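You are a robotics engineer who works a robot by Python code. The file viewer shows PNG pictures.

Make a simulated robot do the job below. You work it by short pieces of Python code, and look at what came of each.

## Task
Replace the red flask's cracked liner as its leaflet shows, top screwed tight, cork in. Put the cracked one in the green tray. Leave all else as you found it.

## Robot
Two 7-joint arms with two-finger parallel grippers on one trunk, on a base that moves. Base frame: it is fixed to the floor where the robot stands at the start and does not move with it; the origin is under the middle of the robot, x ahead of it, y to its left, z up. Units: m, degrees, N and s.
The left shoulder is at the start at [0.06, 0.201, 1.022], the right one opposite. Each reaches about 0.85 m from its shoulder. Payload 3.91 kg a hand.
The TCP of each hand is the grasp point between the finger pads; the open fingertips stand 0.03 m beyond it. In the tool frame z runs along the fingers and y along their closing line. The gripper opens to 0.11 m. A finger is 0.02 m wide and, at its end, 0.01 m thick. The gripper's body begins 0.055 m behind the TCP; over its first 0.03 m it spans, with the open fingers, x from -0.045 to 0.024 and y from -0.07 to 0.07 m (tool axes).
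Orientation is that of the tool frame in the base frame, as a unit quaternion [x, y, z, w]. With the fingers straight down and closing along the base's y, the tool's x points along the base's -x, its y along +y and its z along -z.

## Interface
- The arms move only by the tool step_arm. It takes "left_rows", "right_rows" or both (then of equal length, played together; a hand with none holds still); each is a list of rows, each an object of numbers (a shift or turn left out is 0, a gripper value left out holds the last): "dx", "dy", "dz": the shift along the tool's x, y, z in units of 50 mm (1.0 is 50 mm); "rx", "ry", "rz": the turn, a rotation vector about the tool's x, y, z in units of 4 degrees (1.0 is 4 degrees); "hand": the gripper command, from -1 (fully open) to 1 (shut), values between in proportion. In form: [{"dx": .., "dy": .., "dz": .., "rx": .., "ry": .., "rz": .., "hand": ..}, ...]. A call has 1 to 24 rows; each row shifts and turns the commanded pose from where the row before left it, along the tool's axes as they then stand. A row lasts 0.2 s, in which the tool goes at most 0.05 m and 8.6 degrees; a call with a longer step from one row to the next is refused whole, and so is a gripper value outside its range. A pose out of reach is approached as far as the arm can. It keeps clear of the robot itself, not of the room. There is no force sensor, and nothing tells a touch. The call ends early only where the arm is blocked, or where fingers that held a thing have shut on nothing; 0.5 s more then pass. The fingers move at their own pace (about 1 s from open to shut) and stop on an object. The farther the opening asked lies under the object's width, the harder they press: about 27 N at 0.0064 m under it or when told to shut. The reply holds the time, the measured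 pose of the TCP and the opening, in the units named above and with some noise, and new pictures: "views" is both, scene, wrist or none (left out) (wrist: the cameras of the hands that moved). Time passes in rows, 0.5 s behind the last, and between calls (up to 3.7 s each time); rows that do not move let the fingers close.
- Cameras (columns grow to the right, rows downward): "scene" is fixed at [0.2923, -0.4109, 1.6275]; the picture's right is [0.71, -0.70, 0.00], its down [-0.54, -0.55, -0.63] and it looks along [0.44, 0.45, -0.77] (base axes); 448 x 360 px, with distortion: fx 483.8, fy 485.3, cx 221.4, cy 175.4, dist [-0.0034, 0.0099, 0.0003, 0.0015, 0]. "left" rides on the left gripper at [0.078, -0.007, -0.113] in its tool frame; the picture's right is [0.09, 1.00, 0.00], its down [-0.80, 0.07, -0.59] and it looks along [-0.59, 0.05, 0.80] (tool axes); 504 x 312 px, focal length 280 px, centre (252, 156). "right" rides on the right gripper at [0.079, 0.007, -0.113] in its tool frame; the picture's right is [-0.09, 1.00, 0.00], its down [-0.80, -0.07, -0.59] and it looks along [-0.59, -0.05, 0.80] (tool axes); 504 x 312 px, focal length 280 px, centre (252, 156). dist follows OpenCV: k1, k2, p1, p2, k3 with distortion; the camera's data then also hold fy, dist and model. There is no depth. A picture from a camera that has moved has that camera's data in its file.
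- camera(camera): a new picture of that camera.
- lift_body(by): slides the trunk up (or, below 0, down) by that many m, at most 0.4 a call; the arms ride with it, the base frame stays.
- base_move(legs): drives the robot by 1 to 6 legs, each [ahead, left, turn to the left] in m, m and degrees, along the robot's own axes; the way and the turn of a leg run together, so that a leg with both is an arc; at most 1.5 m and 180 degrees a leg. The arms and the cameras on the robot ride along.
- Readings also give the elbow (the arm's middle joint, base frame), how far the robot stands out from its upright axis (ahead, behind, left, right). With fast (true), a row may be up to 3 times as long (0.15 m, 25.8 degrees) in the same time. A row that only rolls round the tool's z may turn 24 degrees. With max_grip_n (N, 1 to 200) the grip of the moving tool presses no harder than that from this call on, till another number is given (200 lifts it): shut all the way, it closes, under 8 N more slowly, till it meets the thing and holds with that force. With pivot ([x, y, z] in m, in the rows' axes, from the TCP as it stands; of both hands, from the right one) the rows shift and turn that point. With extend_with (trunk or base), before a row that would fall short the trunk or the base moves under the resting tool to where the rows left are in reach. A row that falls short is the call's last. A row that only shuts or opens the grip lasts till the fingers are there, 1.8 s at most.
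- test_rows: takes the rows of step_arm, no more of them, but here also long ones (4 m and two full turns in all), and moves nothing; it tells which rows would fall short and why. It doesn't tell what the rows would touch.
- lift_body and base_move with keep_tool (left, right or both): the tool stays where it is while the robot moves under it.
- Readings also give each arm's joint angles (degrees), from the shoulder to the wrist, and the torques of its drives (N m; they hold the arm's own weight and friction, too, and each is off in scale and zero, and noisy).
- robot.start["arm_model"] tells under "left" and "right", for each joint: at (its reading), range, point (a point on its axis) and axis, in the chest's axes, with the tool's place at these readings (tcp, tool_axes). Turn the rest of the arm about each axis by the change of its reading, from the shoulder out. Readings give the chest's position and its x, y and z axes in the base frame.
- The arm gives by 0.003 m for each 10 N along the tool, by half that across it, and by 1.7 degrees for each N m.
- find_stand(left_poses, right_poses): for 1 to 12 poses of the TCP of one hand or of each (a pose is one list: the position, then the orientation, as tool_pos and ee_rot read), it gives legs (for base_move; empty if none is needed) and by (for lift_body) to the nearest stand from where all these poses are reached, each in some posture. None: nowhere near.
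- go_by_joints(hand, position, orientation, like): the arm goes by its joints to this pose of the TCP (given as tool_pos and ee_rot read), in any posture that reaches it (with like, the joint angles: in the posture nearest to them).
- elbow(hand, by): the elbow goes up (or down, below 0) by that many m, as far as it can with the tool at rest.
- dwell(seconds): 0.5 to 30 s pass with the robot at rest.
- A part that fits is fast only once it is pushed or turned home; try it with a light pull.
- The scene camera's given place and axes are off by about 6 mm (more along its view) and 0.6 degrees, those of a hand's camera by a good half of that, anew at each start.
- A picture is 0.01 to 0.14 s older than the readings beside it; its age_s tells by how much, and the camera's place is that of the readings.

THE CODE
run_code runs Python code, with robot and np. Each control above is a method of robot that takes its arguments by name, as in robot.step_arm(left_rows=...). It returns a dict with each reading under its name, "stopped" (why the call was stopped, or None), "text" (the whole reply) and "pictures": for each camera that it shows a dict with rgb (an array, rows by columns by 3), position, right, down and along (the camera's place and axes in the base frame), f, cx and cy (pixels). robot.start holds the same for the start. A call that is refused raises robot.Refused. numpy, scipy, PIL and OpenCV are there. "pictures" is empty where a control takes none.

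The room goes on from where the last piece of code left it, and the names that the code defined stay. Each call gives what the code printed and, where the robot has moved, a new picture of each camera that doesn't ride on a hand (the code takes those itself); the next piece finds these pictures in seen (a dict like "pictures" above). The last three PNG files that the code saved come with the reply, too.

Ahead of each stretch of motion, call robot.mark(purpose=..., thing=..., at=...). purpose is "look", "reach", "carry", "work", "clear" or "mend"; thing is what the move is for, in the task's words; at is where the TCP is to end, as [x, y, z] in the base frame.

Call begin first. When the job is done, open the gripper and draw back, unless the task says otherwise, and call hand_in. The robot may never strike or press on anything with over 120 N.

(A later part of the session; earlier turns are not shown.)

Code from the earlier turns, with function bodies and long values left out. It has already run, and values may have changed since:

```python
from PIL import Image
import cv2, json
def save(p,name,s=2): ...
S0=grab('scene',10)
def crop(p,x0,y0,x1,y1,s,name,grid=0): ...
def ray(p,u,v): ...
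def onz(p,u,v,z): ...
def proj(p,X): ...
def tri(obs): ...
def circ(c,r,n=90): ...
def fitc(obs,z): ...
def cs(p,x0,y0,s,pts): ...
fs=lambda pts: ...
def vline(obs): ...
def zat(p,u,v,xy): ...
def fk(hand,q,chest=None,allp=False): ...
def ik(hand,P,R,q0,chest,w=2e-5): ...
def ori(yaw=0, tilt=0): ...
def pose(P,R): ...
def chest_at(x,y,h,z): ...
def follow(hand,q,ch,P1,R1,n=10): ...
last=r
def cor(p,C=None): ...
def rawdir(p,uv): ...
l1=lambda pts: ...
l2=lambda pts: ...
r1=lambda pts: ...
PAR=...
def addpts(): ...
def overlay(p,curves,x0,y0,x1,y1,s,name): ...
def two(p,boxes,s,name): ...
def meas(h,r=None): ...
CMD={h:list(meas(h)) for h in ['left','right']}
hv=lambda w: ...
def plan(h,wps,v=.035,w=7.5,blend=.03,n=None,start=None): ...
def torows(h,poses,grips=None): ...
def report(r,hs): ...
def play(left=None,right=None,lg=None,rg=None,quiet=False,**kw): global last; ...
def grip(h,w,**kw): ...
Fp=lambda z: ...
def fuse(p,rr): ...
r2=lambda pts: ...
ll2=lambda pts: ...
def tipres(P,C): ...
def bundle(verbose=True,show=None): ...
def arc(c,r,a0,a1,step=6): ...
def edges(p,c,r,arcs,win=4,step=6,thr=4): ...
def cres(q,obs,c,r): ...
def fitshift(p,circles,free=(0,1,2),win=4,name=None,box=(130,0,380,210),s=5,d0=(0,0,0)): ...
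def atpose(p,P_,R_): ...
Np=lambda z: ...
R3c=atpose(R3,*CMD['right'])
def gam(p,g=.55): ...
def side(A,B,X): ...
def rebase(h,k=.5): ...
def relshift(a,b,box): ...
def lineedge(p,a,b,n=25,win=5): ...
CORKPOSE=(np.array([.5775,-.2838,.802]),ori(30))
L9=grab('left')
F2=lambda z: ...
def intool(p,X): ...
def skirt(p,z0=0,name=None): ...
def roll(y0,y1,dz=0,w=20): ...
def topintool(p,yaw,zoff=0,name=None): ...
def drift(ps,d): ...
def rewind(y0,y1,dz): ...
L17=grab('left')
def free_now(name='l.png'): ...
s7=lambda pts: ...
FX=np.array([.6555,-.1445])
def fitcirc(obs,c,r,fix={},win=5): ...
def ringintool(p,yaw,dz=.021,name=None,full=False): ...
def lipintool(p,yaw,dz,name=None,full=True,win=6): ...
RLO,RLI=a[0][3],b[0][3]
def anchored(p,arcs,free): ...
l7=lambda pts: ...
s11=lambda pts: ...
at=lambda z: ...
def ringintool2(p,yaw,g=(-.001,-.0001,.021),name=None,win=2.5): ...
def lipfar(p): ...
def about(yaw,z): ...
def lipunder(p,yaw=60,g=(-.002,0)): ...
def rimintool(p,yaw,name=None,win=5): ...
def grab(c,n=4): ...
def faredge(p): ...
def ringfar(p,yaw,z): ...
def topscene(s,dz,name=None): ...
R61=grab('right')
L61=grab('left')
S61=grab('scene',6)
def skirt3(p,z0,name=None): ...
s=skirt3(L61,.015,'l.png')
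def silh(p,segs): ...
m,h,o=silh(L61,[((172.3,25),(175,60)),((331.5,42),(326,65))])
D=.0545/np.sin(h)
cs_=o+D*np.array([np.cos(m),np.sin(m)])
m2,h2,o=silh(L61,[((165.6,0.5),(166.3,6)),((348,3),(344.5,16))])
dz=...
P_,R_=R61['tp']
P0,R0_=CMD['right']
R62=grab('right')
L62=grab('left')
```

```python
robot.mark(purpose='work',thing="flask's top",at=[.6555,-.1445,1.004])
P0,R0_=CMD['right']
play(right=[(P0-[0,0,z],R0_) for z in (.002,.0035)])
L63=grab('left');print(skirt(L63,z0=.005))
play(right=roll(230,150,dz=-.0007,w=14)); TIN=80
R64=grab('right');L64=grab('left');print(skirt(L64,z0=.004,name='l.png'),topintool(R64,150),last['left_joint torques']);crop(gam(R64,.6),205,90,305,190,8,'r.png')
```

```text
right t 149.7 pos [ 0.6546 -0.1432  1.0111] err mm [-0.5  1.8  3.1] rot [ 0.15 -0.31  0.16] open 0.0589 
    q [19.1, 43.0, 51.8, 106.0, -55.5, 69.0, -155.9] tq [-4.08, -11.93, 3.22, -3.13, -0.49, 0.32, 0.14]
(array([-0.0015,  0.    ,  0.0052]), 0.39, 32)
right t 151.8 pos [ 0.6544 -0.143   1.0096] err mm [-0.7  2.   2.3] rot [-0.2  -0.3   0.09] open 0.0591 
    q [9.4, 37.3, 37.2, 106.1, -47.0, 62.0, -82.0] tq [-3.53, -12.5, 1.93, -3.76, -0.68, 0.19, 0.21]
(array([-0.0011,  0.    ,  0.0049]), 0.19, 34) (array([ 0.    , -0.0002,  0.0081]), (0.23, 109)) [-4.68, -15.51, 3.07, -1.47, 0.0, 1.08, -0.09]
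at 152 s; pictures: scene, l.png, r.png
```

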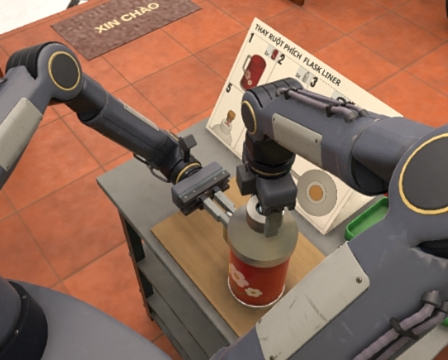

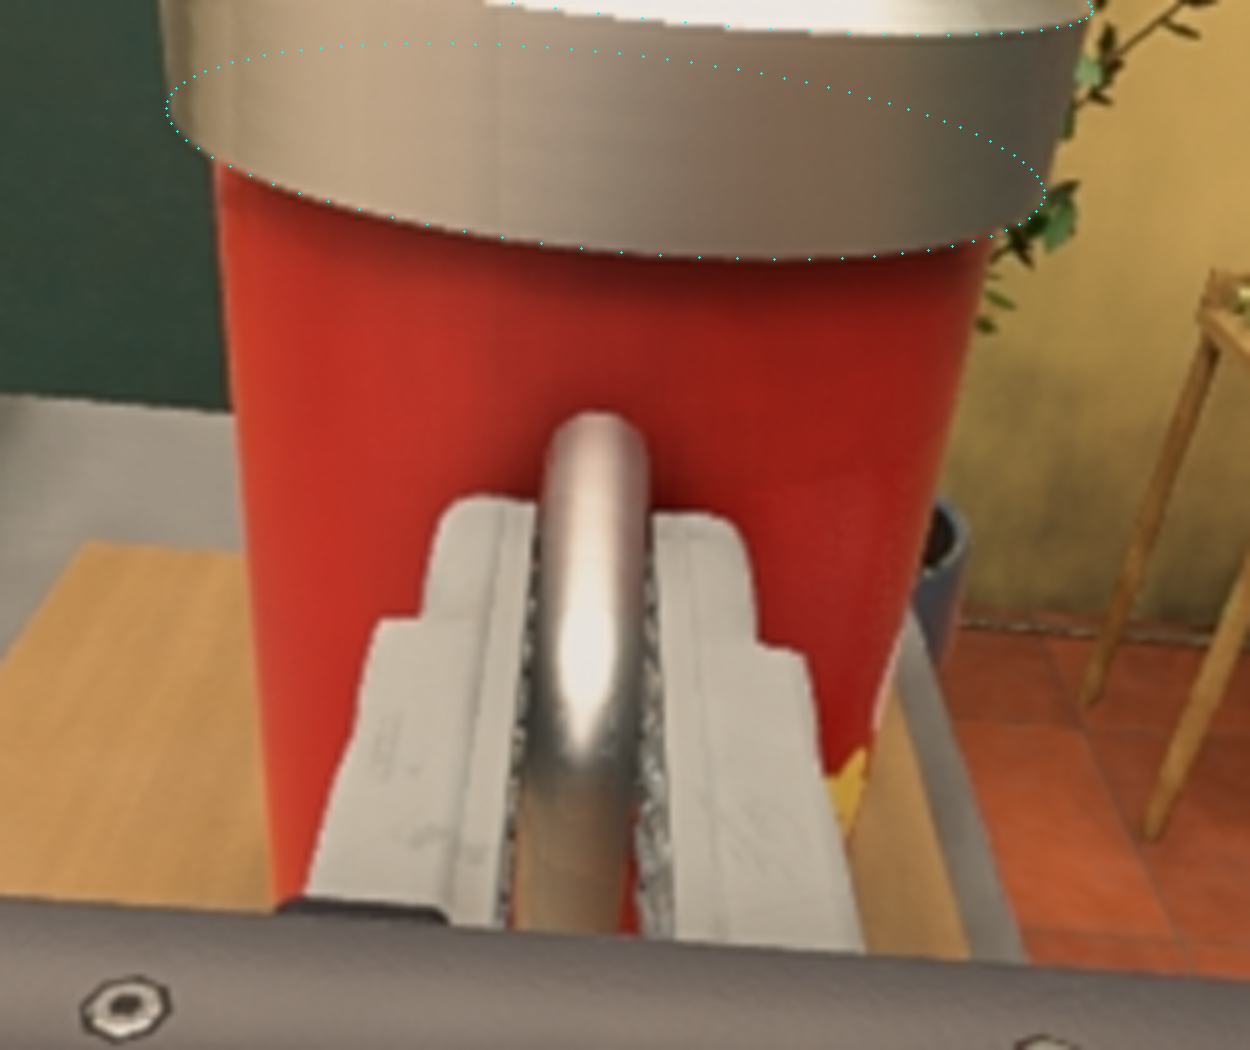

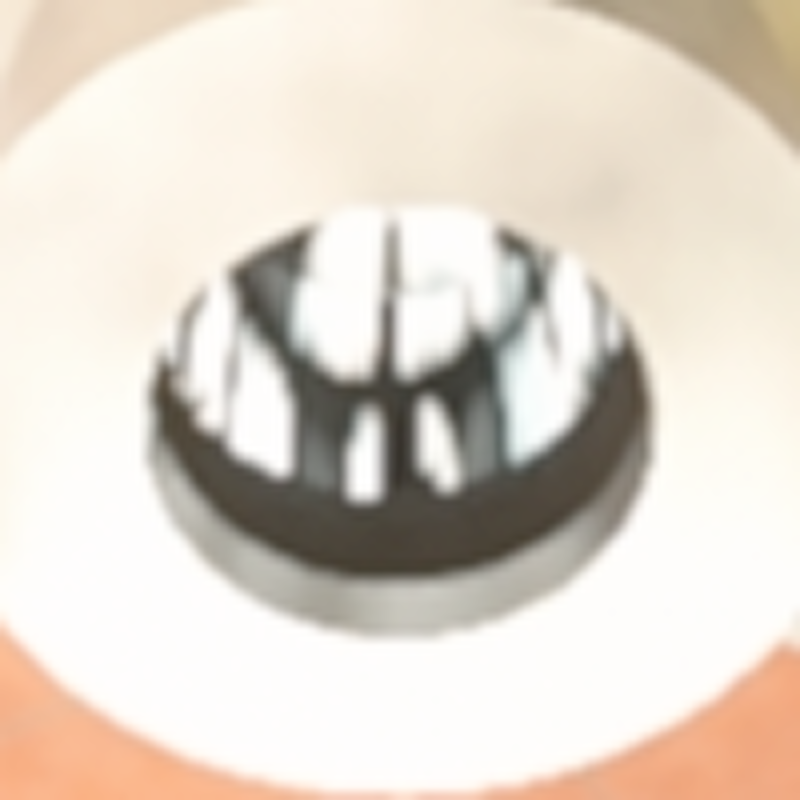

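```python
play(right=drift(roll(150,-110,dz=-.0021),[0,.001,0])); TIN+=260
R65=grab('right');L65=grab('left');print(TIN,skirt(L65,z0=.003,name='l.png'),topintool(R65,-110),last['left_joint torques'])
```

```text
right t 155.1 pos [ 0.6556 -0.1439  1.0066] err mm [0.5 0.1 1.4] rot [-0.07  0.09  0.37] open 0.0591 
    q [-33.5, 33.6, -20.3, 106.0, -11.1, 48.4, 148.3] tq [-4.11, -9.91, 0.79, -5.03, 0.16, -1.01, 0.19]
340 (array([-0.0015,  0.    ,  0.0027]), 0.14, 38) (array([ 0.0002, -0.0002,  0.0077]), (0.24, 107)) [-5.9, -16.11, 3.89, -1.19, 0.05, 1.23, -0.07]
at 155 s; pictures: scene, l.png
```

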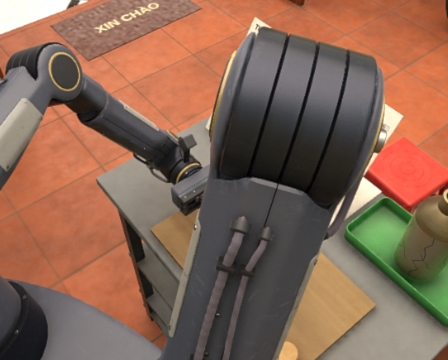

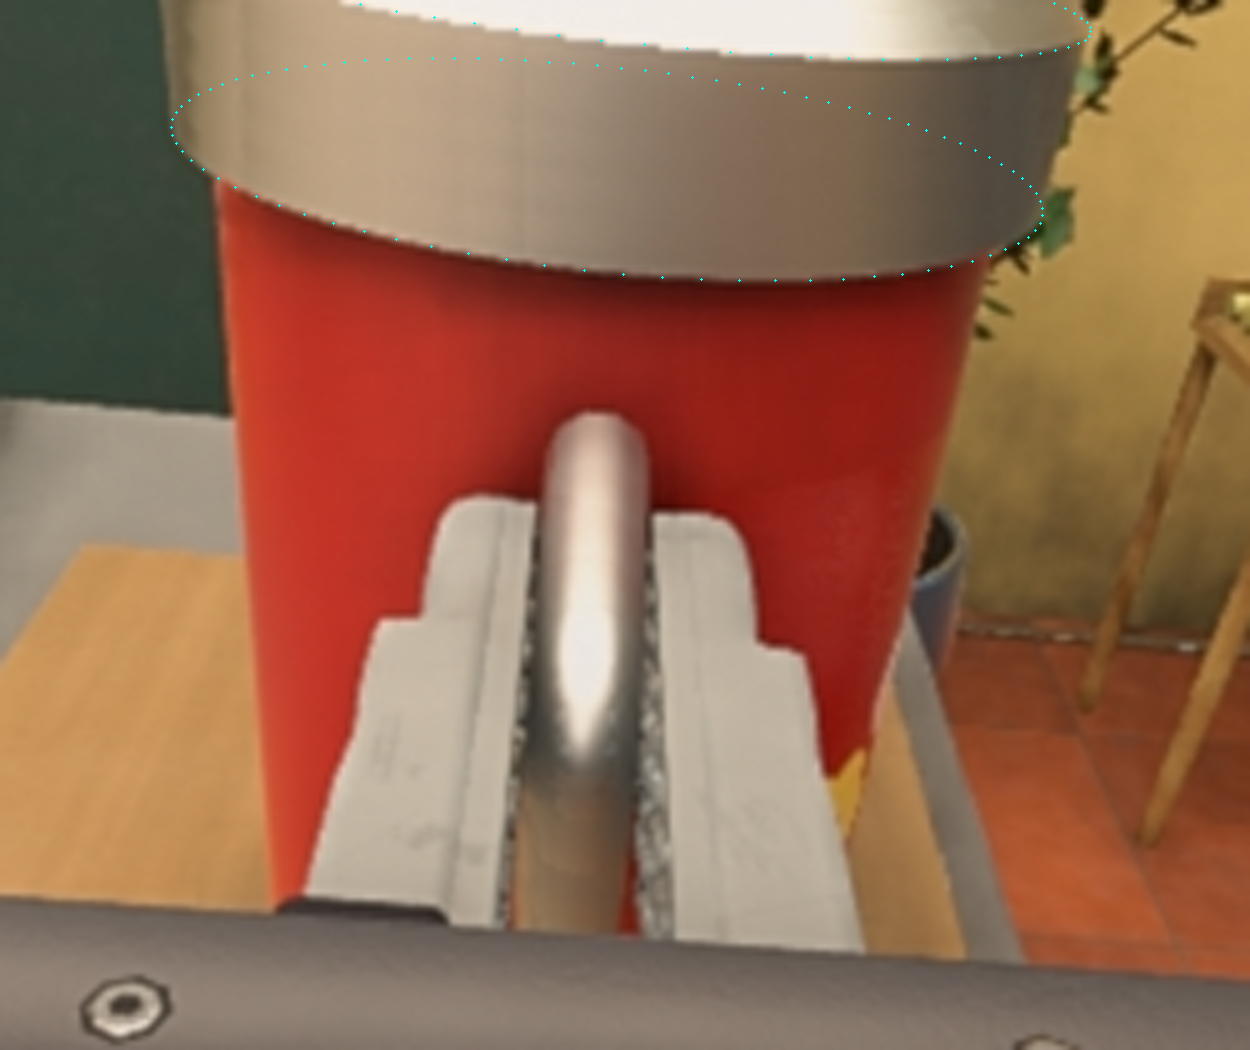

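```python
rewind(-110,235,.001)
play(right=roll(235,-110,dz=-.0029)); TIN+=345
R66=grab('right');L66=grab('left');print(TIN,skirt(L66,z0=0,name='l.png'),topintool(R66,-110),last['left_joint torques'])
print('handle vs start',relshift(L9,L66,(232,75,268,97)),'flower',relshift(L9,L66,(292,145,308,170)))
```

```text
right t 159.6 pos [ 0.6567 -0.1441  1.0083] err mm [ 1.6 -0.1  2.1] rot [0.1  0.05 0.18] open 0.0757 
    q [19.4, 43.6, 51.9, 105.8, -55.9, 69.2, -161.0] tq [-4.97, -12.97, 4.79, -3.48, 0.08, 0.03, 0.15]
neck in tool (array([-0.002 , -0.002 ,  0.0085]), (0.26, 109))
right t 161.0 pos [ 0.6531 -0.1441  1.0085] err mm [0.3 0.1 2. ] rot [ 0.05 -0.1  -0.23] open 0.058 
    q [19.3, 43.4, 51.9, 106.2, -55.7, 69.1, -160.4] tq [-5.0, -12.36, 5.09, -2.44, 0.35, -0.14, 0.04]
right t 165.2 pos [ 0.6546 -0.1438  1.005 ] err mm [1.8 0.4 1.4] rot [ 0.   0.  -0.2] open 0.0578 
    q [-33.6, 33.6, -20.3, 106.4, -11.0, 47.7, 148.9] tq [-4.46, -9.17, 1.2, -3.44, 0.31, -0.16, 0.19]
685 (array([-0.0016,  0.    , -0.0002]), 0.14, 42) (array([-0.0007, -0.0002,  0.0087]), (0.24, 110)) [-5.41, -16.31, 3.85, -1.55, 0.49, 0.79, 0.0]
handle vs start (array([ 0.02, -0.59], dtype=float32), 0.99) flower (array([ 0.01, -0.5 ], dtype=float32), 0.99)
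at 165 s; pictures: scene, l.png
```

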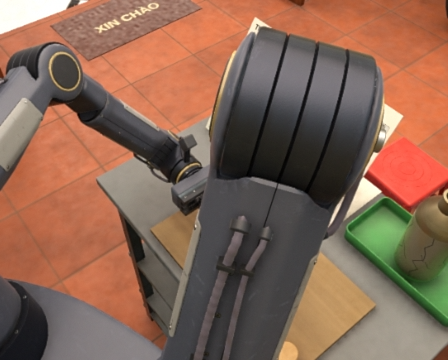

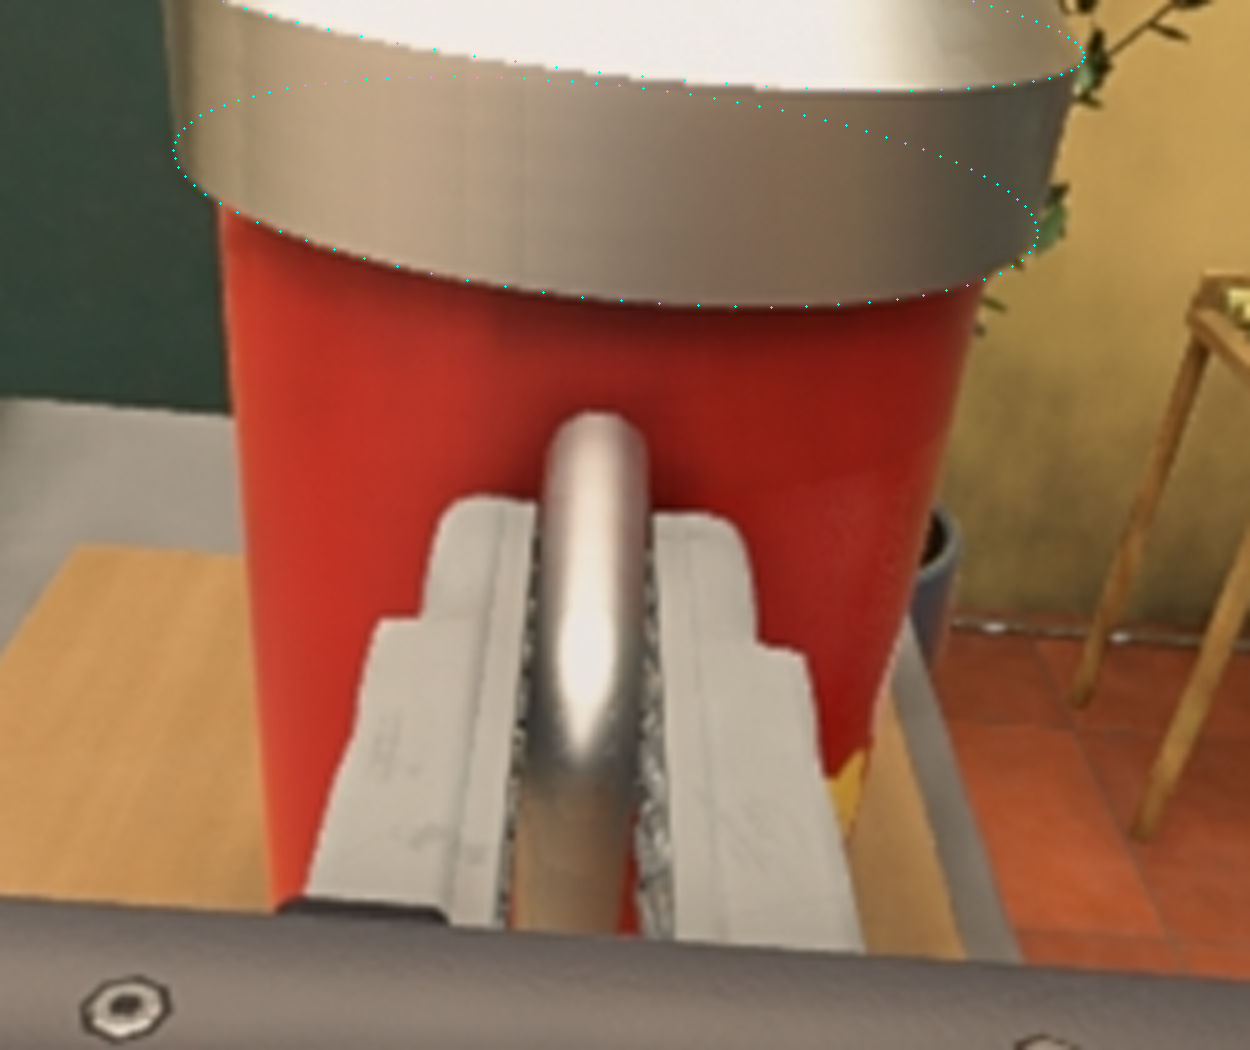

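```python
rewind(-110,235,.001)
play(right=roll(235,55,dz=-.0015)); TIN+=180; YAW=55
def stat():
    p=grab('left'); print('   ',TIN,skirt(p,z0=-.001)[0],'J7',last['right_joint torques'][6],'left',last['left_joint torques'],'flower',relshift(L66,p,(292,145,308,170))[0],'bg',relshift(L66,p,(360,50,470,170))[0]); return p
p=stat()
for i in range(4):
    if abs(last['right_joint torques'][6])>.55: break
    play(right=roll(YAW,YAW-16,dz=-.0001,w=12)); YAW-=16; TIN+=16; p=stat()
save(p,'l.png')
```

```text
right t 169.8 pos [ 0.6518 -0.1442  1.0044] err mm [-1.  -0.  -0.2] rot [-0.15  0.05  0.18] open 0.0759 
    q [19.7, 44.3, 52.5, 106.7, -57.0, 69.2, -159.6] tq [-5.3, -13.11, 4.64, -3.3, 0.06, -0.08, 0.14]
neck in tool (array([-0.0002,  0.0015,  0.008 ]), (0.31, 105))
right t 171.5 pos [ 0.6542 -0.1453  1.0047] err mm [-0.2 -0.5 -0.8] rot [-0.1  -0.05  0.03] open 0.0585 
    q [19.7, 44.3, 52.4, 106.4, -56.9, 69.3, -159.8] tq [-5.15, -13.37, 5.66, -2.76, 0.31, -0.03, 0.06]
right t 174.1 pos [ 0.6546 -0.1438  1.0037] err mm [ 0.2  1.  -0.3] rot [-0.05 -0.15  0.03] open 0.0585 
    q [-4.8, 33.7, 17.2, 106.4, -35.9, 54.1, 4.6] tq [-5.25, -13.3, 3.23, -3.9, 0.19, -0.07, 0.22]
    865 [-0.0013  0.     -0.0016] J7 0.22 left [-5.46, -15.66, 3.6, -1.78, 0.39, 0.75, 0.03] flower [0.03 0.01] bg [ 0.65 -0.08]
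right t 175.0 pos [ 0.6544 -0.1443  1.0036] err mm [ 0.   0.5 -0.3] rot [ 0.08 -0.22 -0.21] open 0.0585 
    q [-7.5, 33.1, 13.6, 106.6, -33.7, 53.0, 18.8] tq [-4.67, -13.1, 2.35, -3.6, 0.17, 0.55, 0.19]
    881 [-0.0014  0.     -0.0018] J7 0.19 left [-4.55, -16.23, 3.39, -1.9, 0.49, 0.61, -0.02] flower [ 0.01 -0.01] bg [ 0.18 -0.61]
right t 176.0 pos [ 0.6539 -0.1429  1.0036] err mm [-0.5  1.9 -0.2] rot [ 0.02 -0.11  0.65] open 0.0585 
    q [-10.4, 32.8, 10.0, 106.6, -31.7, 52.2, 32.7] tq [-4.78, -12.62, 2.43, -3.67, 0.36, 0.14, 0.49]
    897 [-0.0015  0.     -0.0019] J7 0.49 left [-4.56, -15.51, 3.36, -1.94, 0.43, 0.78, 0.05] flower [0.04 0.12] bg [-1.33 -0.74]
right t 177.1 pos [ 0.6537 -0.1426  1.0035] err mm [-0.7  2.2 -0.2] rot [-0.11 -0.01  1.49] open 0.0585 
    q [-11.9, 32.8, 8.1, 106.4, -30.3, 52.0, 46.7] tq [-3.95, -12.49, 1.54, -6.09, 0.21, -0.24, 0.88]
    913 [-0.0015  0.     -0.0021] J7 0.88 left [-4.9, -15.27, 3.02, -0.94, 0.32, 1.05, 0.01] flower [0.41 0.68] bg [-2.69 -1.03]
at 177 s; pictures: scene, l.png
```

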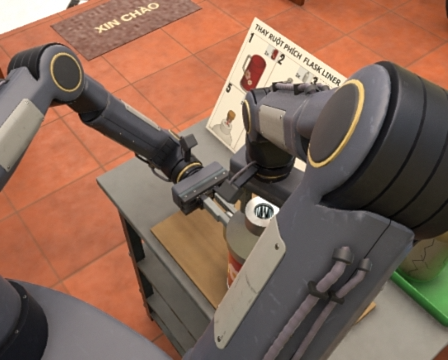

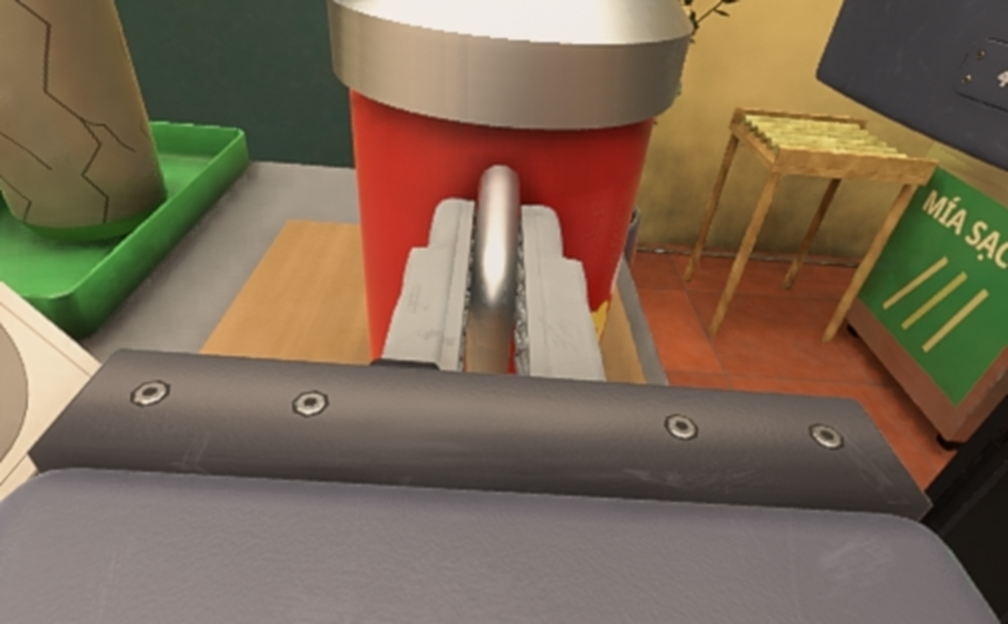

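```python
Ra=grab('right',8)
play(right=roll(YAW,YAW-8,w=8)); YAW-=8; TIN+=8; p=stat()
Rb=grab('right',8)
a=np.hstack([gam(x,.9)['rgb'][0:195,160:350] for x in (Ra,Rb)]);Image.fromarray(cv2.resize(a,None,fx=4,fy=4,interpolation=cv2.INTER_CUBIC)).save('r.png')
```

```text
right t 178.2 pos [ 0.6555 -0.1433  1.0036] err mm [ 1.1  1.5 -0.1] rot [0.12 0.11 1.34] open 0.059 
    q [-13.1, 32.7, 6.2, 106.3, -29.0, 51.5, 53.4] tq [-4.06, -13.5, 0.84, -4.69, -0.04, -0.11, 0.86]
    921 [-0.0015  0.     -0.0021] J7 0.86 left [-4.17, -15.49, 3.37, -1.08, 0.36, 0.91, 0.07] flower [0.51 0.83] bg [-2.35 -1.36]
at 178 s; pictures: scene, r.png
```

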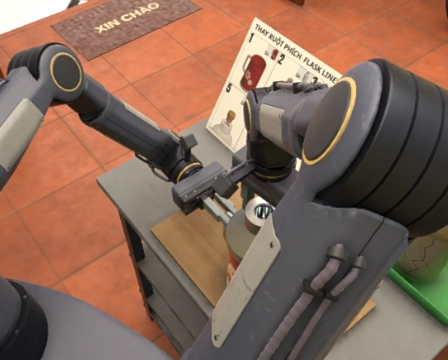

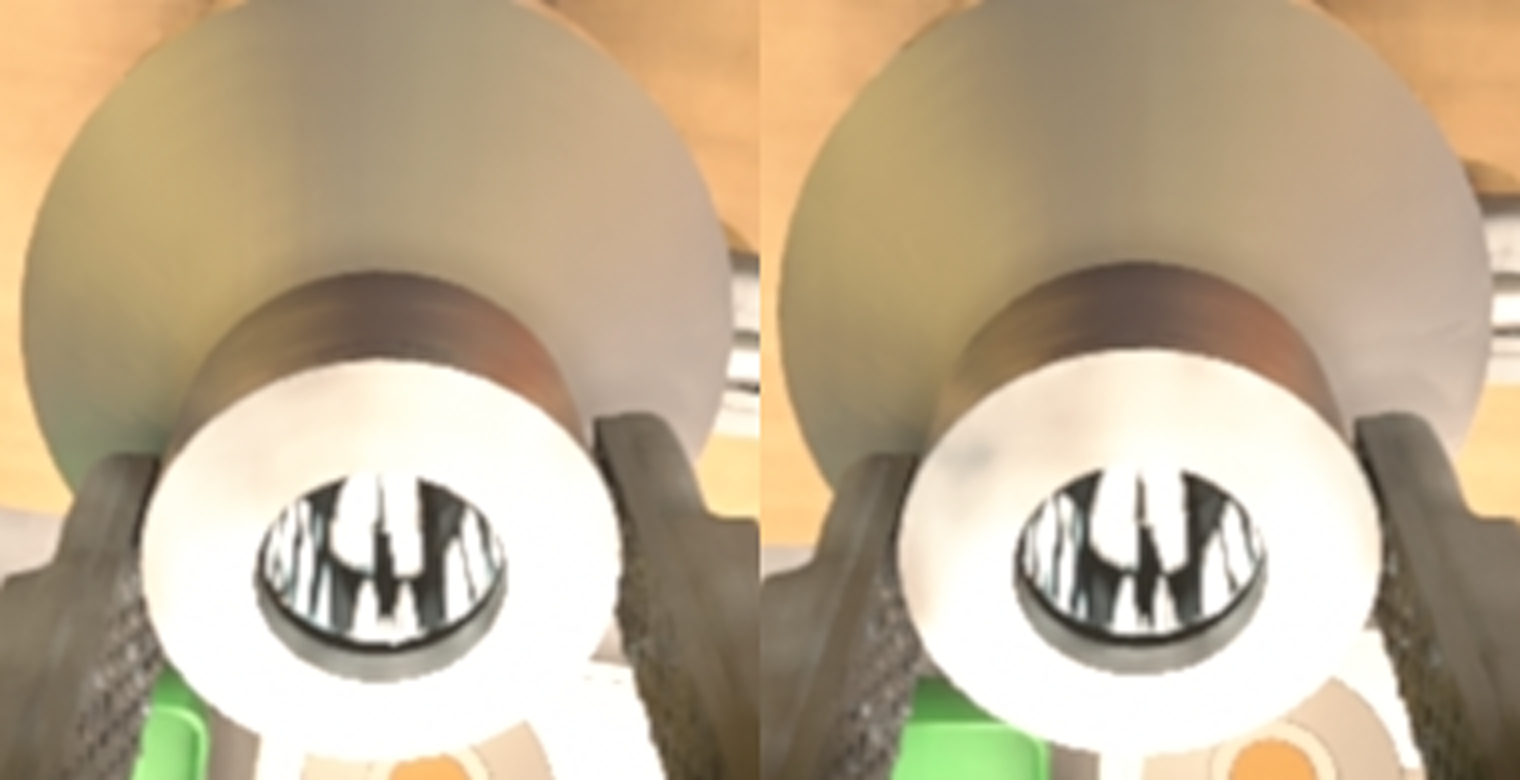

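```python
robot.mark(purpose='clear',thing="flask's top",at=[.6545,-.1445,1.06])
grip('right',.078)
L67=grab('left');R67=grab('right');t=topintool(R67,YAW);print(t,CMD['right'][0]+CMD['right'][1]@t[0])
for nm,b in [('skirt edge',(215,52,295,72)),('shoulder edge',(215,8,295,30)),('handle',(232,76,268,97))]: print(nm,relshift(L9,L67,b))
rebase('right')
robot.mark(purpose='reach',thing="cork",at=[.5775,-.2838,.804])
P0=CMD['right'][0]; CK=CORKPOSE[0][:2]+(ori(30)@[-.003,0,0])[:2]
pR=plan('right',[([*P0[:2],1.06],ori(4)),([*CK,1.04],ori(26)),([*CK,.84],ori(30))],blend=.04,v=.045)
play(right=pR,rg={7:.064})
def corkintool(p,yaw,g,name=None,full=True,win=6):
    P_,R_=p['tp']; c=P_+R_@np.array(g); a=yaw+180
    d=fitshift(p,[(c,.0195,[(a+95,a+265)] if full else [(a+125,a+235)]),(c-[0,0,.0163],.0195,[(a-70,a-35),(a+35,a+70)]),(c,.0195,[(a-50,a+50)])],name=name,win=win,box=(170,40,340,200),s=6); return intool(p,c+d[0]),d[1:]
R68=grab('right');t=corkintool(R68,30,(0,0,.054),'r.png');print(t)
```

```text
right t 178.9 pos [ 0.6564 -0.1447  1.0031] err mm [ 2.   0.1 -0.6] rot [ 0.    0.11 -0.15] open 0.078 
    q [-13.3, 32.6, 5.9, 106.3, -28.7, 51.5, 54.7] tq [-5.07, -11.35, 2.27, -4.55, 0.07, -0.02, 0.12]
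(array([0.0002, 0.0005, 0.0091]), (0.22, 102)) [ 0.6541 -0.1444  0.9945]
skirt edge (array([-1.18, -0.59], dtype=float32), 0.99)
shoulder edge (array([-4.4 , -0.95], dtype=float32), 0.99)
handle (array([ 0.31, -0.53], dtype=float32), 0.99)
right t 181.7 pos [ 0.58  -0.279  0.838] err mm [-0.1  3.3 -2. ] rot [ 0.17 -0.19 -0.09] open 0.0641 
    q [-8.5, 45.7, -19.9, 130.7, -61.4, 6.5, 40.7] tq [-4.81, -11.8, 0.41, -0.19, 0.05, -0.01, 0.14]
(array([ 0.0012, -0.0011,  0.0531]), (0.27, 56))
at 182 s; pictures: scene, r.png
```

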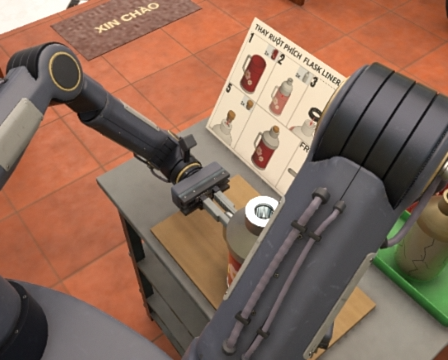

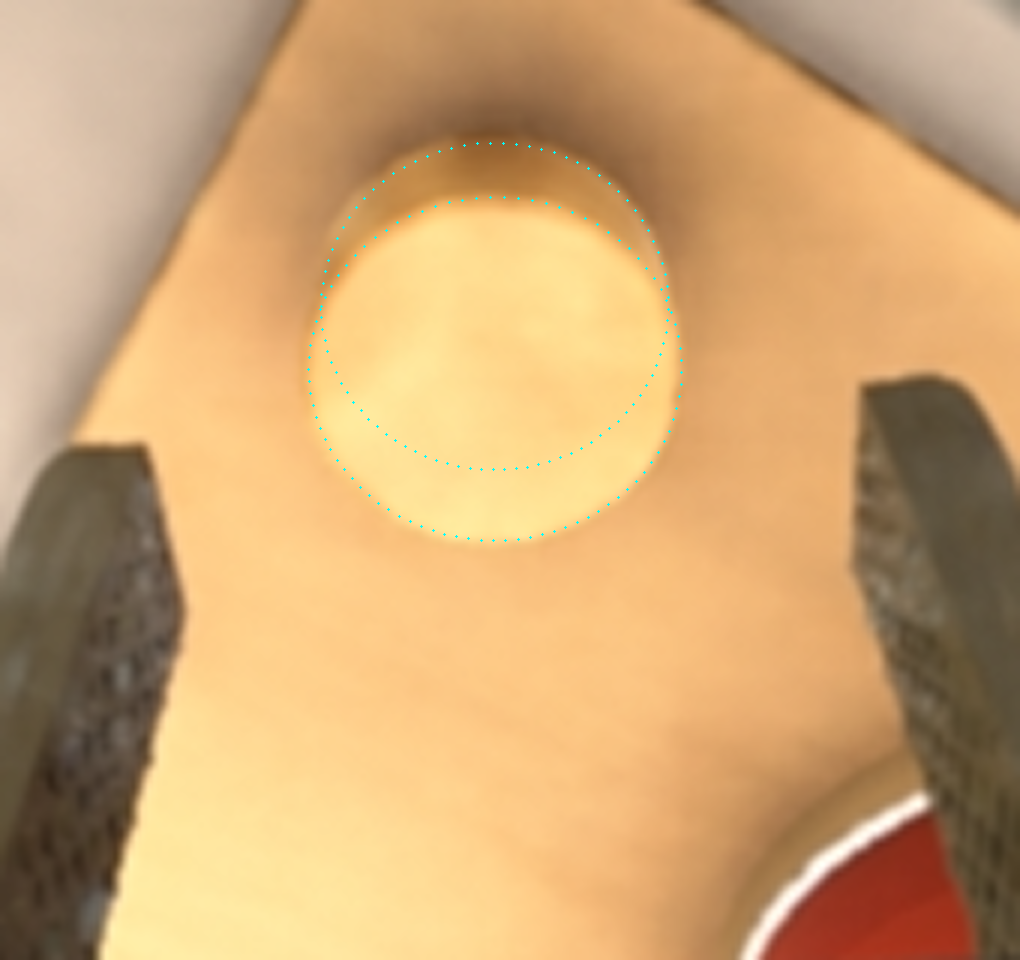

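```python
P0,R0_=CMD['right']; G=P0+R0_@(t[0]-[-.0004,-.0002,.018])
play(right=plan('right',[(G,None)],v=.018),rg={1:.055})
t=corkintool(grab('right'),30,(0,0,.018));print(t)
e=t[0]-[-.0004,-.0002,.018]; assert np.linalg.norm(e)<.005
P0,R0_=CMD['right'];P1=P0+R0_@e
play(right=[(P1,R0_),(P1,R0_)],rg={1:0})
print(corkintool(grab('right'),30,(0,0,.018),full=False,win=3)); assert .036<last['right_opening']<.041
rebase('right')
robot.mark(purpose='carry',thing="cork",at=[.6555,-.1445,1.03])
pR=plan('right',[([*P1[:2],1.075],ori(42)),([*FX,1.078],ori(58)),([*FX,1.061],ori(60))],blend=.06,v=.042)
print(np.array([p[0] for p in pR[-7:]]))
play(right=pR)
R69=grab('right');S69=grab('scene',6)
ck=corkintool(R69,60,(0,0,.018),'r.png',full=False,win=3);print('cork',ck)
def topunder(p,yaw,name=None):
    a=yaw+180; d=fitshift(p,[(F2(PAR['zsh']),.0597,[(a-110,a+110)]),(F2(PAR['zneck']),.03,[(a-80,a+80)])],name=name,win=5,d0=p['tp'][0]-p.get('mp',p['tp'][0])); return intool(p,F2(PAR['zneck'])+d[0]),d[1:]
print('mouth',topunder(R69,60,'r2.png'))
print('ref seated',corkintool(R3c,15,(-.003,0,.0165),full=False,win=3),topunder(R3c,15))
```

```text
right t 183.1 pos [ 0.5802 -0.2834  0.8058] err mm [1.  0.5 0.9] rot [ 0.14 -0.08 -0.09] open 0.0551 
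    q [-14.1, 55.8, -29.0, 128.5, -60.5, -4.2, 42.7] tq [-5.26, -11.08, -0.21, 0.45, 0.05, -0.06, 0.16]
(array([0.0013, 0.0009, 0.0171]), (0.42, 52))
right t 184.7 pos [ 0.5786 -0.2826  0.8068] err mm [1.4 1.2 1. ] rot [ 0.08  0.14 -0.09] open 0.0378 
    q [-14.3, 55.6, -29.0, 129.1, -60.4, -4.3, 42.6] tq [-4.29, -11.5, -0.24, 0.27, -0.05, 0.17, 0.1]
(array([-0.0017,  0.0001,  0.0184]), (0.34, 42))
[[ 0.5801 -0.2787  1.0466]
 [ 0.5895 -0.2621  1.0679]
 [ 0.6054 -0.2337  1.0761]
 [ 0.625  -0.1988  1.0768]
 [ 0.6444 -0.1643  1.0776]
 [ 0.6552 -0.1451  1.0736]
 [ 0.6555 -0.1445  1.061 ]]
right t 187.6 pos [ 0.6516 -0.1425  1.0621] err mm [-3.9  2.   1.1] rot [ 0.11 -0.2   0.1 ] open 0.0378 
    q [-5.9, 27.5, 19.9, 103.2, -31.0, 63.0, -3.4] tq [-4.46, -12.16, 2.95, -4.57, -0.07, -0.07, 0.14]
cork (array([-0.0033, -0.0001,  0.0218]), (0.33, 45))
mouth (array([-0.002 , -0.0032,  0.0665]), (0.04, 52))
ref seated (array([-0.0018,  0.0001,  0.0138]), (0.27, 48)) (array([-0.0028,  0.0001,  0.032 ]), (0.22, 54))
at 188 s; pictures: scene, r.png, r2.png
```

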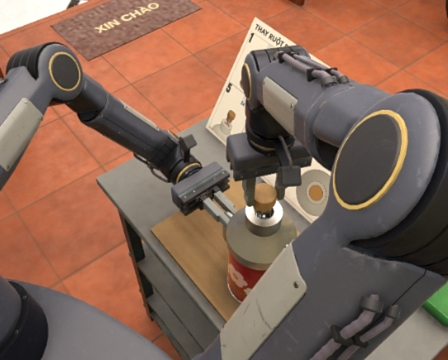

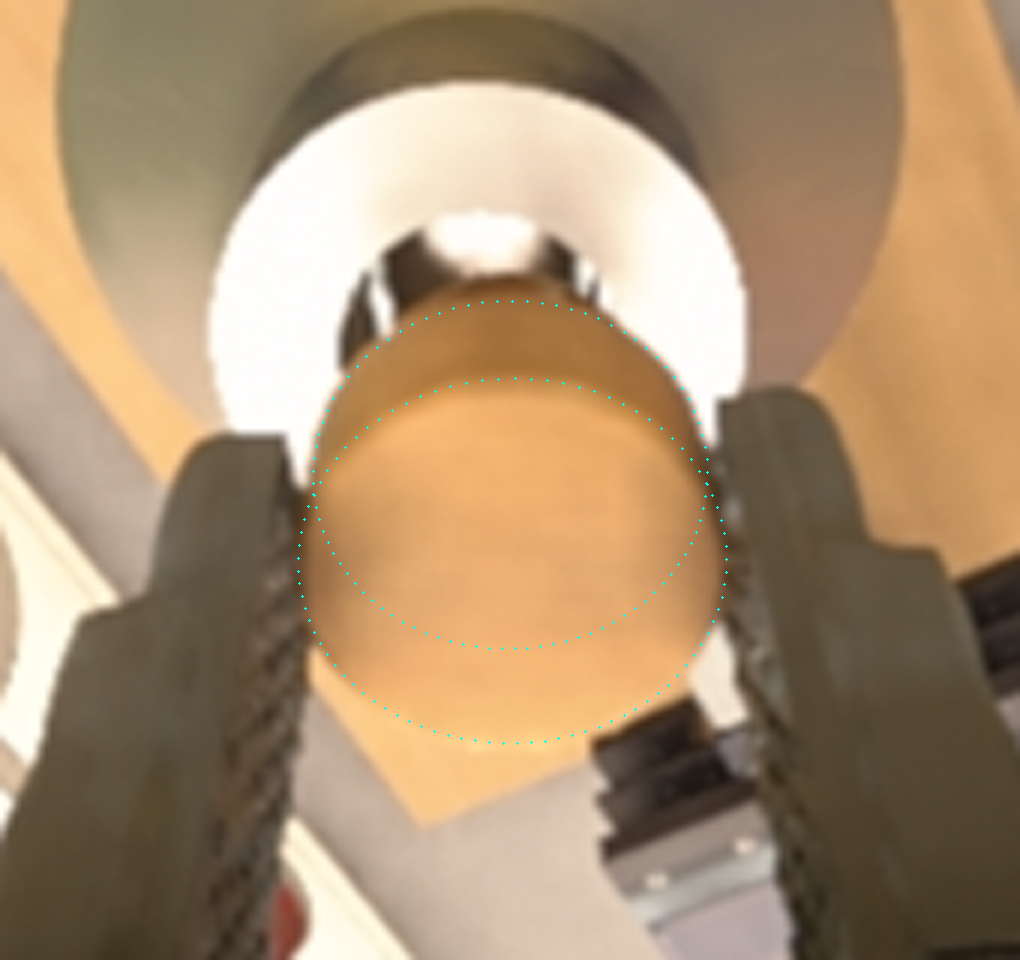

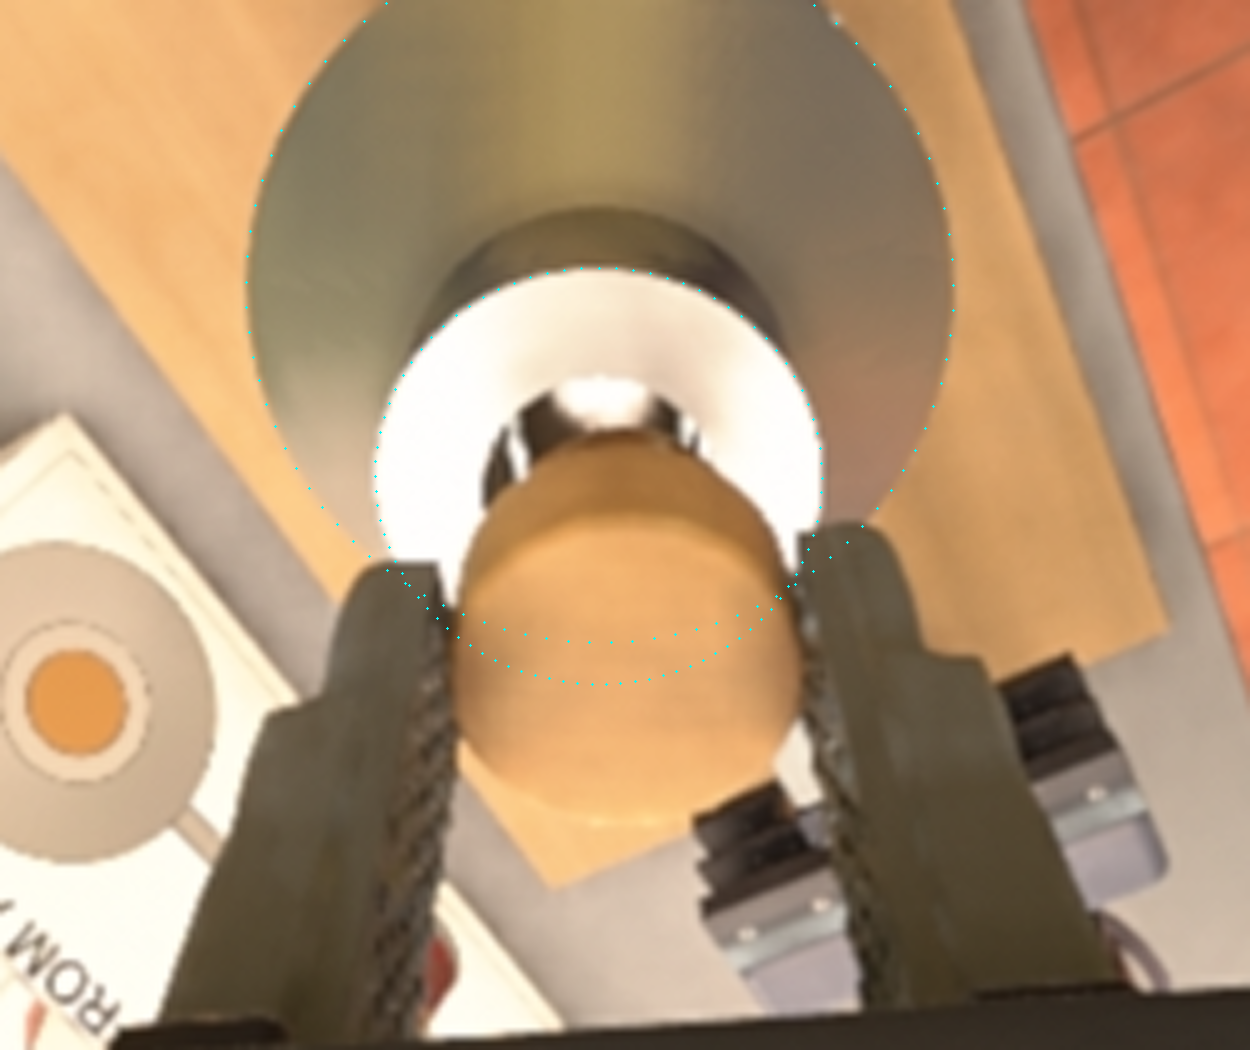

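```python
P0,R0_=CMD['right']
play(right=[(P0+R0_@[.0004,-.002,.001],R0_),(P0+R0_@[.0006,-.0032,.003],R0_)])
m=topunder(grab('right'),60);print(m)
e=m[0]-[-.0025,0,0]; assert np.linalg.norm(e[:2])<.003
robot.mark(purpose='work',thing="cork",at=[.6555,-.1445,1.03])
P0,R0_=CMD['right']; P1=P0+R0_@[e[0],e[1],0]
play(right=[(P1-[0,0,z],R0_) for z in (.001,.004,.007,.009)])
R70=grab('right');print(topunder(R70,60,'r.png'))
```

```text
right t 188.4 pos [ 0.654  -0.1446  1.0581] err mm [-4.   2.   0.1] rot [ 0.11 -0.2   0.1 ] open 0.0378 
    q [-5.4, 27.9, 19.5, 103.1, -31.2, 62.5, -4.0] tq [-4.41, -11.36, 2.84, -4.66, -0.07, -0.05, 0.12]
(array([-0.0024,  0.0015,  0.0626]), (0.02, 52))
right t 189.5 pos [ 0.6541 -0.1447  1.0488] err mm [-2.5  1.2 -0.2] rot [ 0.16 -0.04  0.1 ] open 0.0378 
    q [-5.4, 28.7, 19.1, 103.7, -31.8, 61.2, -3.5] tq [-4.47, -11.62, 2.75, -4.92, -0.16, -0.19, 0.14]
(array([-0.0024,  0.0006,  0.0538]), (0.05, 54))
at 190 s; pictures: scene, r.png
```

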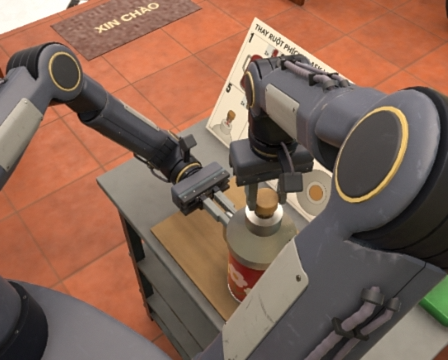

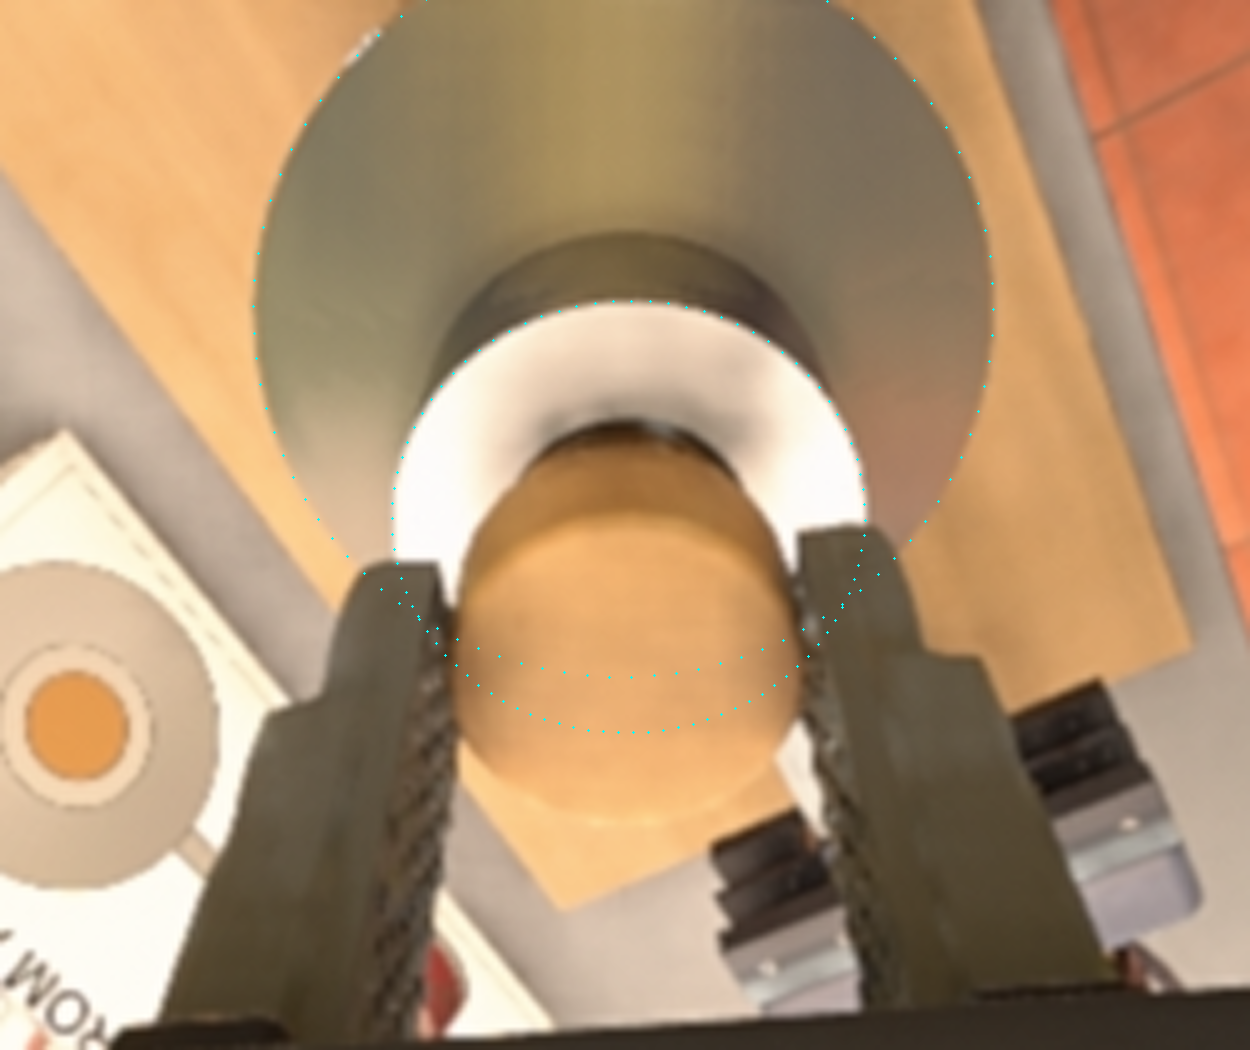

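```python
P0,R0_=CMD['right']; P1=P0+R0_@[0,.0004,0]
play(right=[(P1-[0,0,z],R0_) for z in (.004,.009,.014,.018,.021,.024)])
R71=grab('right');S71=grab('scene',6);print(topunder(R71,60,'r.png'),corkintool(R71,60,(-.002,0,.018),full=False,win=3),relshift(R70,R71,(228,98,282,118)))
a=np.hstack([x['rgb'][185:245,235:295] for x in (S0,S71)]);Image.fromarray(cv2.resize(a,None,fx=11,fy=11,interpolation=cv2.INTER_CUBIC)).save('s.png')
```

```text
right t 190.9 pos [ 0.654  -0.1441  1.0321] err mm [-2.3  1.6  7.1] rot [ 0.06 -0.1   0.1 ] open 0.0378 
    q [-5.2, 30.5, 18.3, 104.7, -33.0, 58.6, -2.8] tq [-2.59, -4.23, 0.34, -2.29, -0.52, -1.31, 0.13]
(array([-0.003 , -0.0002,  0.0373]), (0.04, 53)) (array([-0.003 ,  0.0001,  0.0213]), (0.42, 48)) (array([-0.22, -0.17], dtype=float32), 0.79)
at 191 s; pictures: scene, r.png, s.png
```

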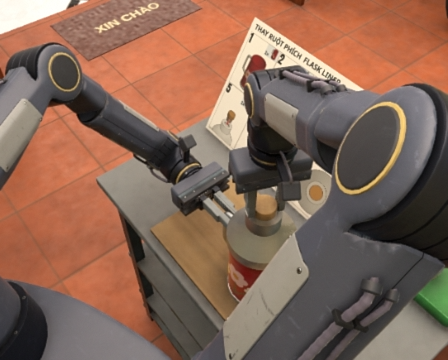

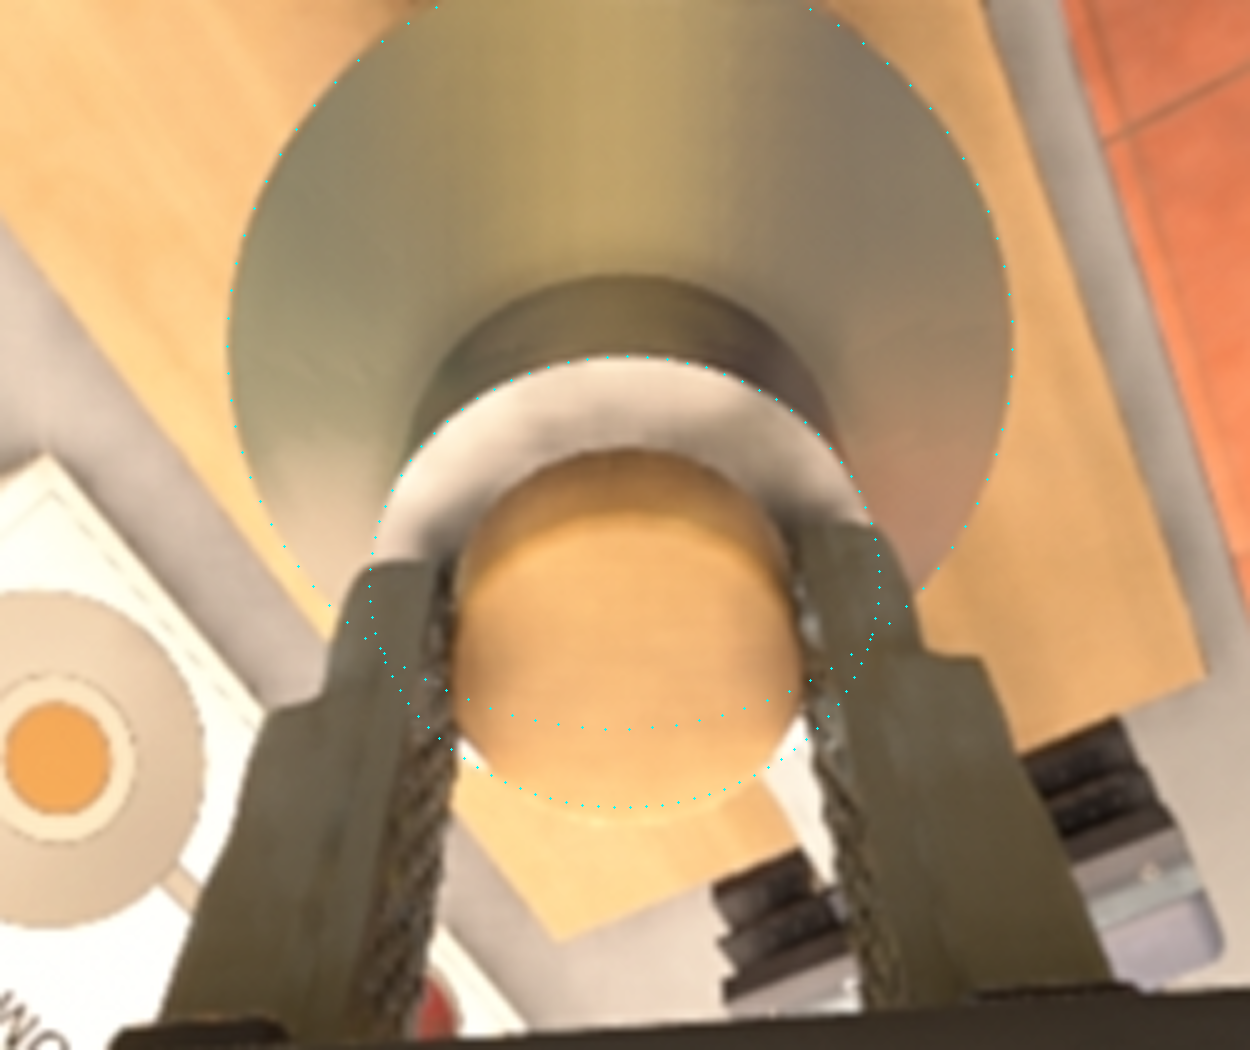

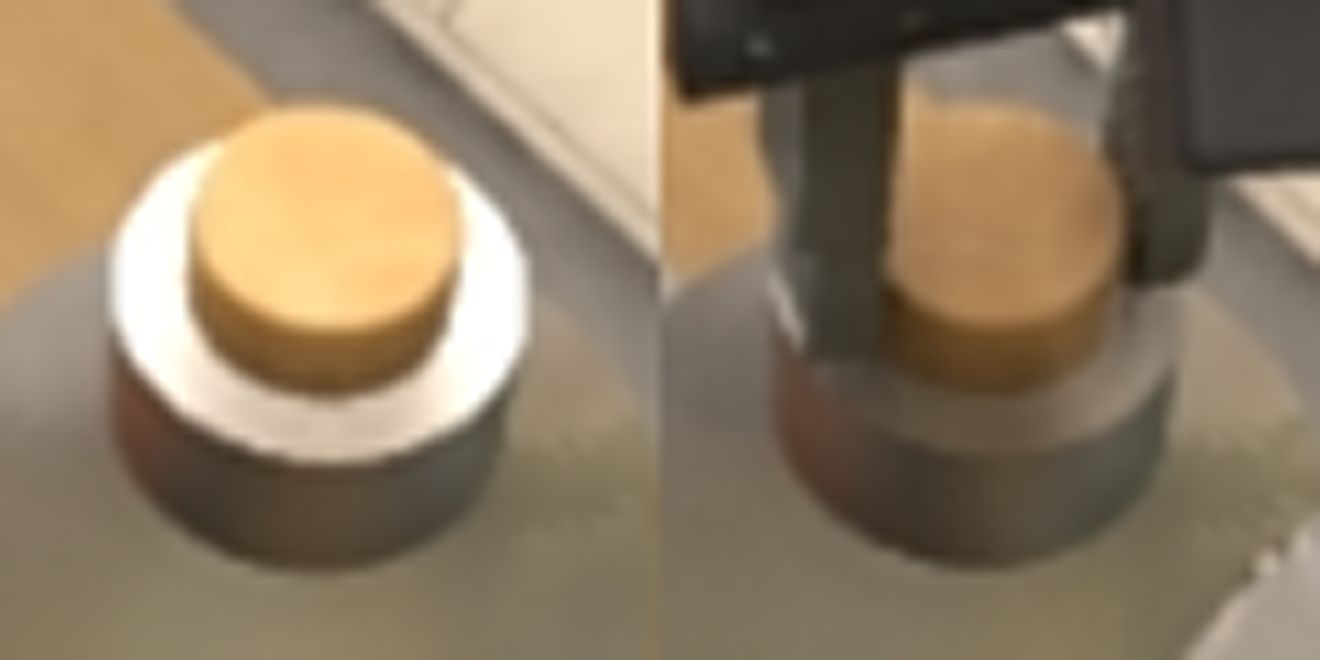

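```python
P0,R0_=CMD['right']
play(right=[(P0+[0,0,z],R0_) for z in (.004,.007,.0087)])
R72=grab('right');print(topunder(R72,60,'r.png'),relshift(R71,R72,(228,98,282,118)),'neck edge',relshift(R71,R72,(210,62,300,88)),last['left_joint torques'])
```

```text
right t 192.0 pos [ 0.6543 -0.1445  1.0323] err mm [-2.   1.2 -1.4] rot [ 0.16 -0.04  0.  ] open 0.0378 
    q [-5.1, 30.1, 18.3, 105.0, -32.8, 58.5, -2.9] tq [-4.25, -12.67, 2.02, -4.77, -0.5, 0.09, 0.12]
(array([-0.0029, -0.0002,  0.0373]), (0.03, 53)) (array([-0.05,  0.08], dtype=float32), 0.99) neck edge (array([-0.04, -0.02], dtype=float32), 1.0) [-4.59, -15.54, 3.59, -1.89, 0.37, 0.82, -0.02]
at 192 s; pictures: scene, r.png
```

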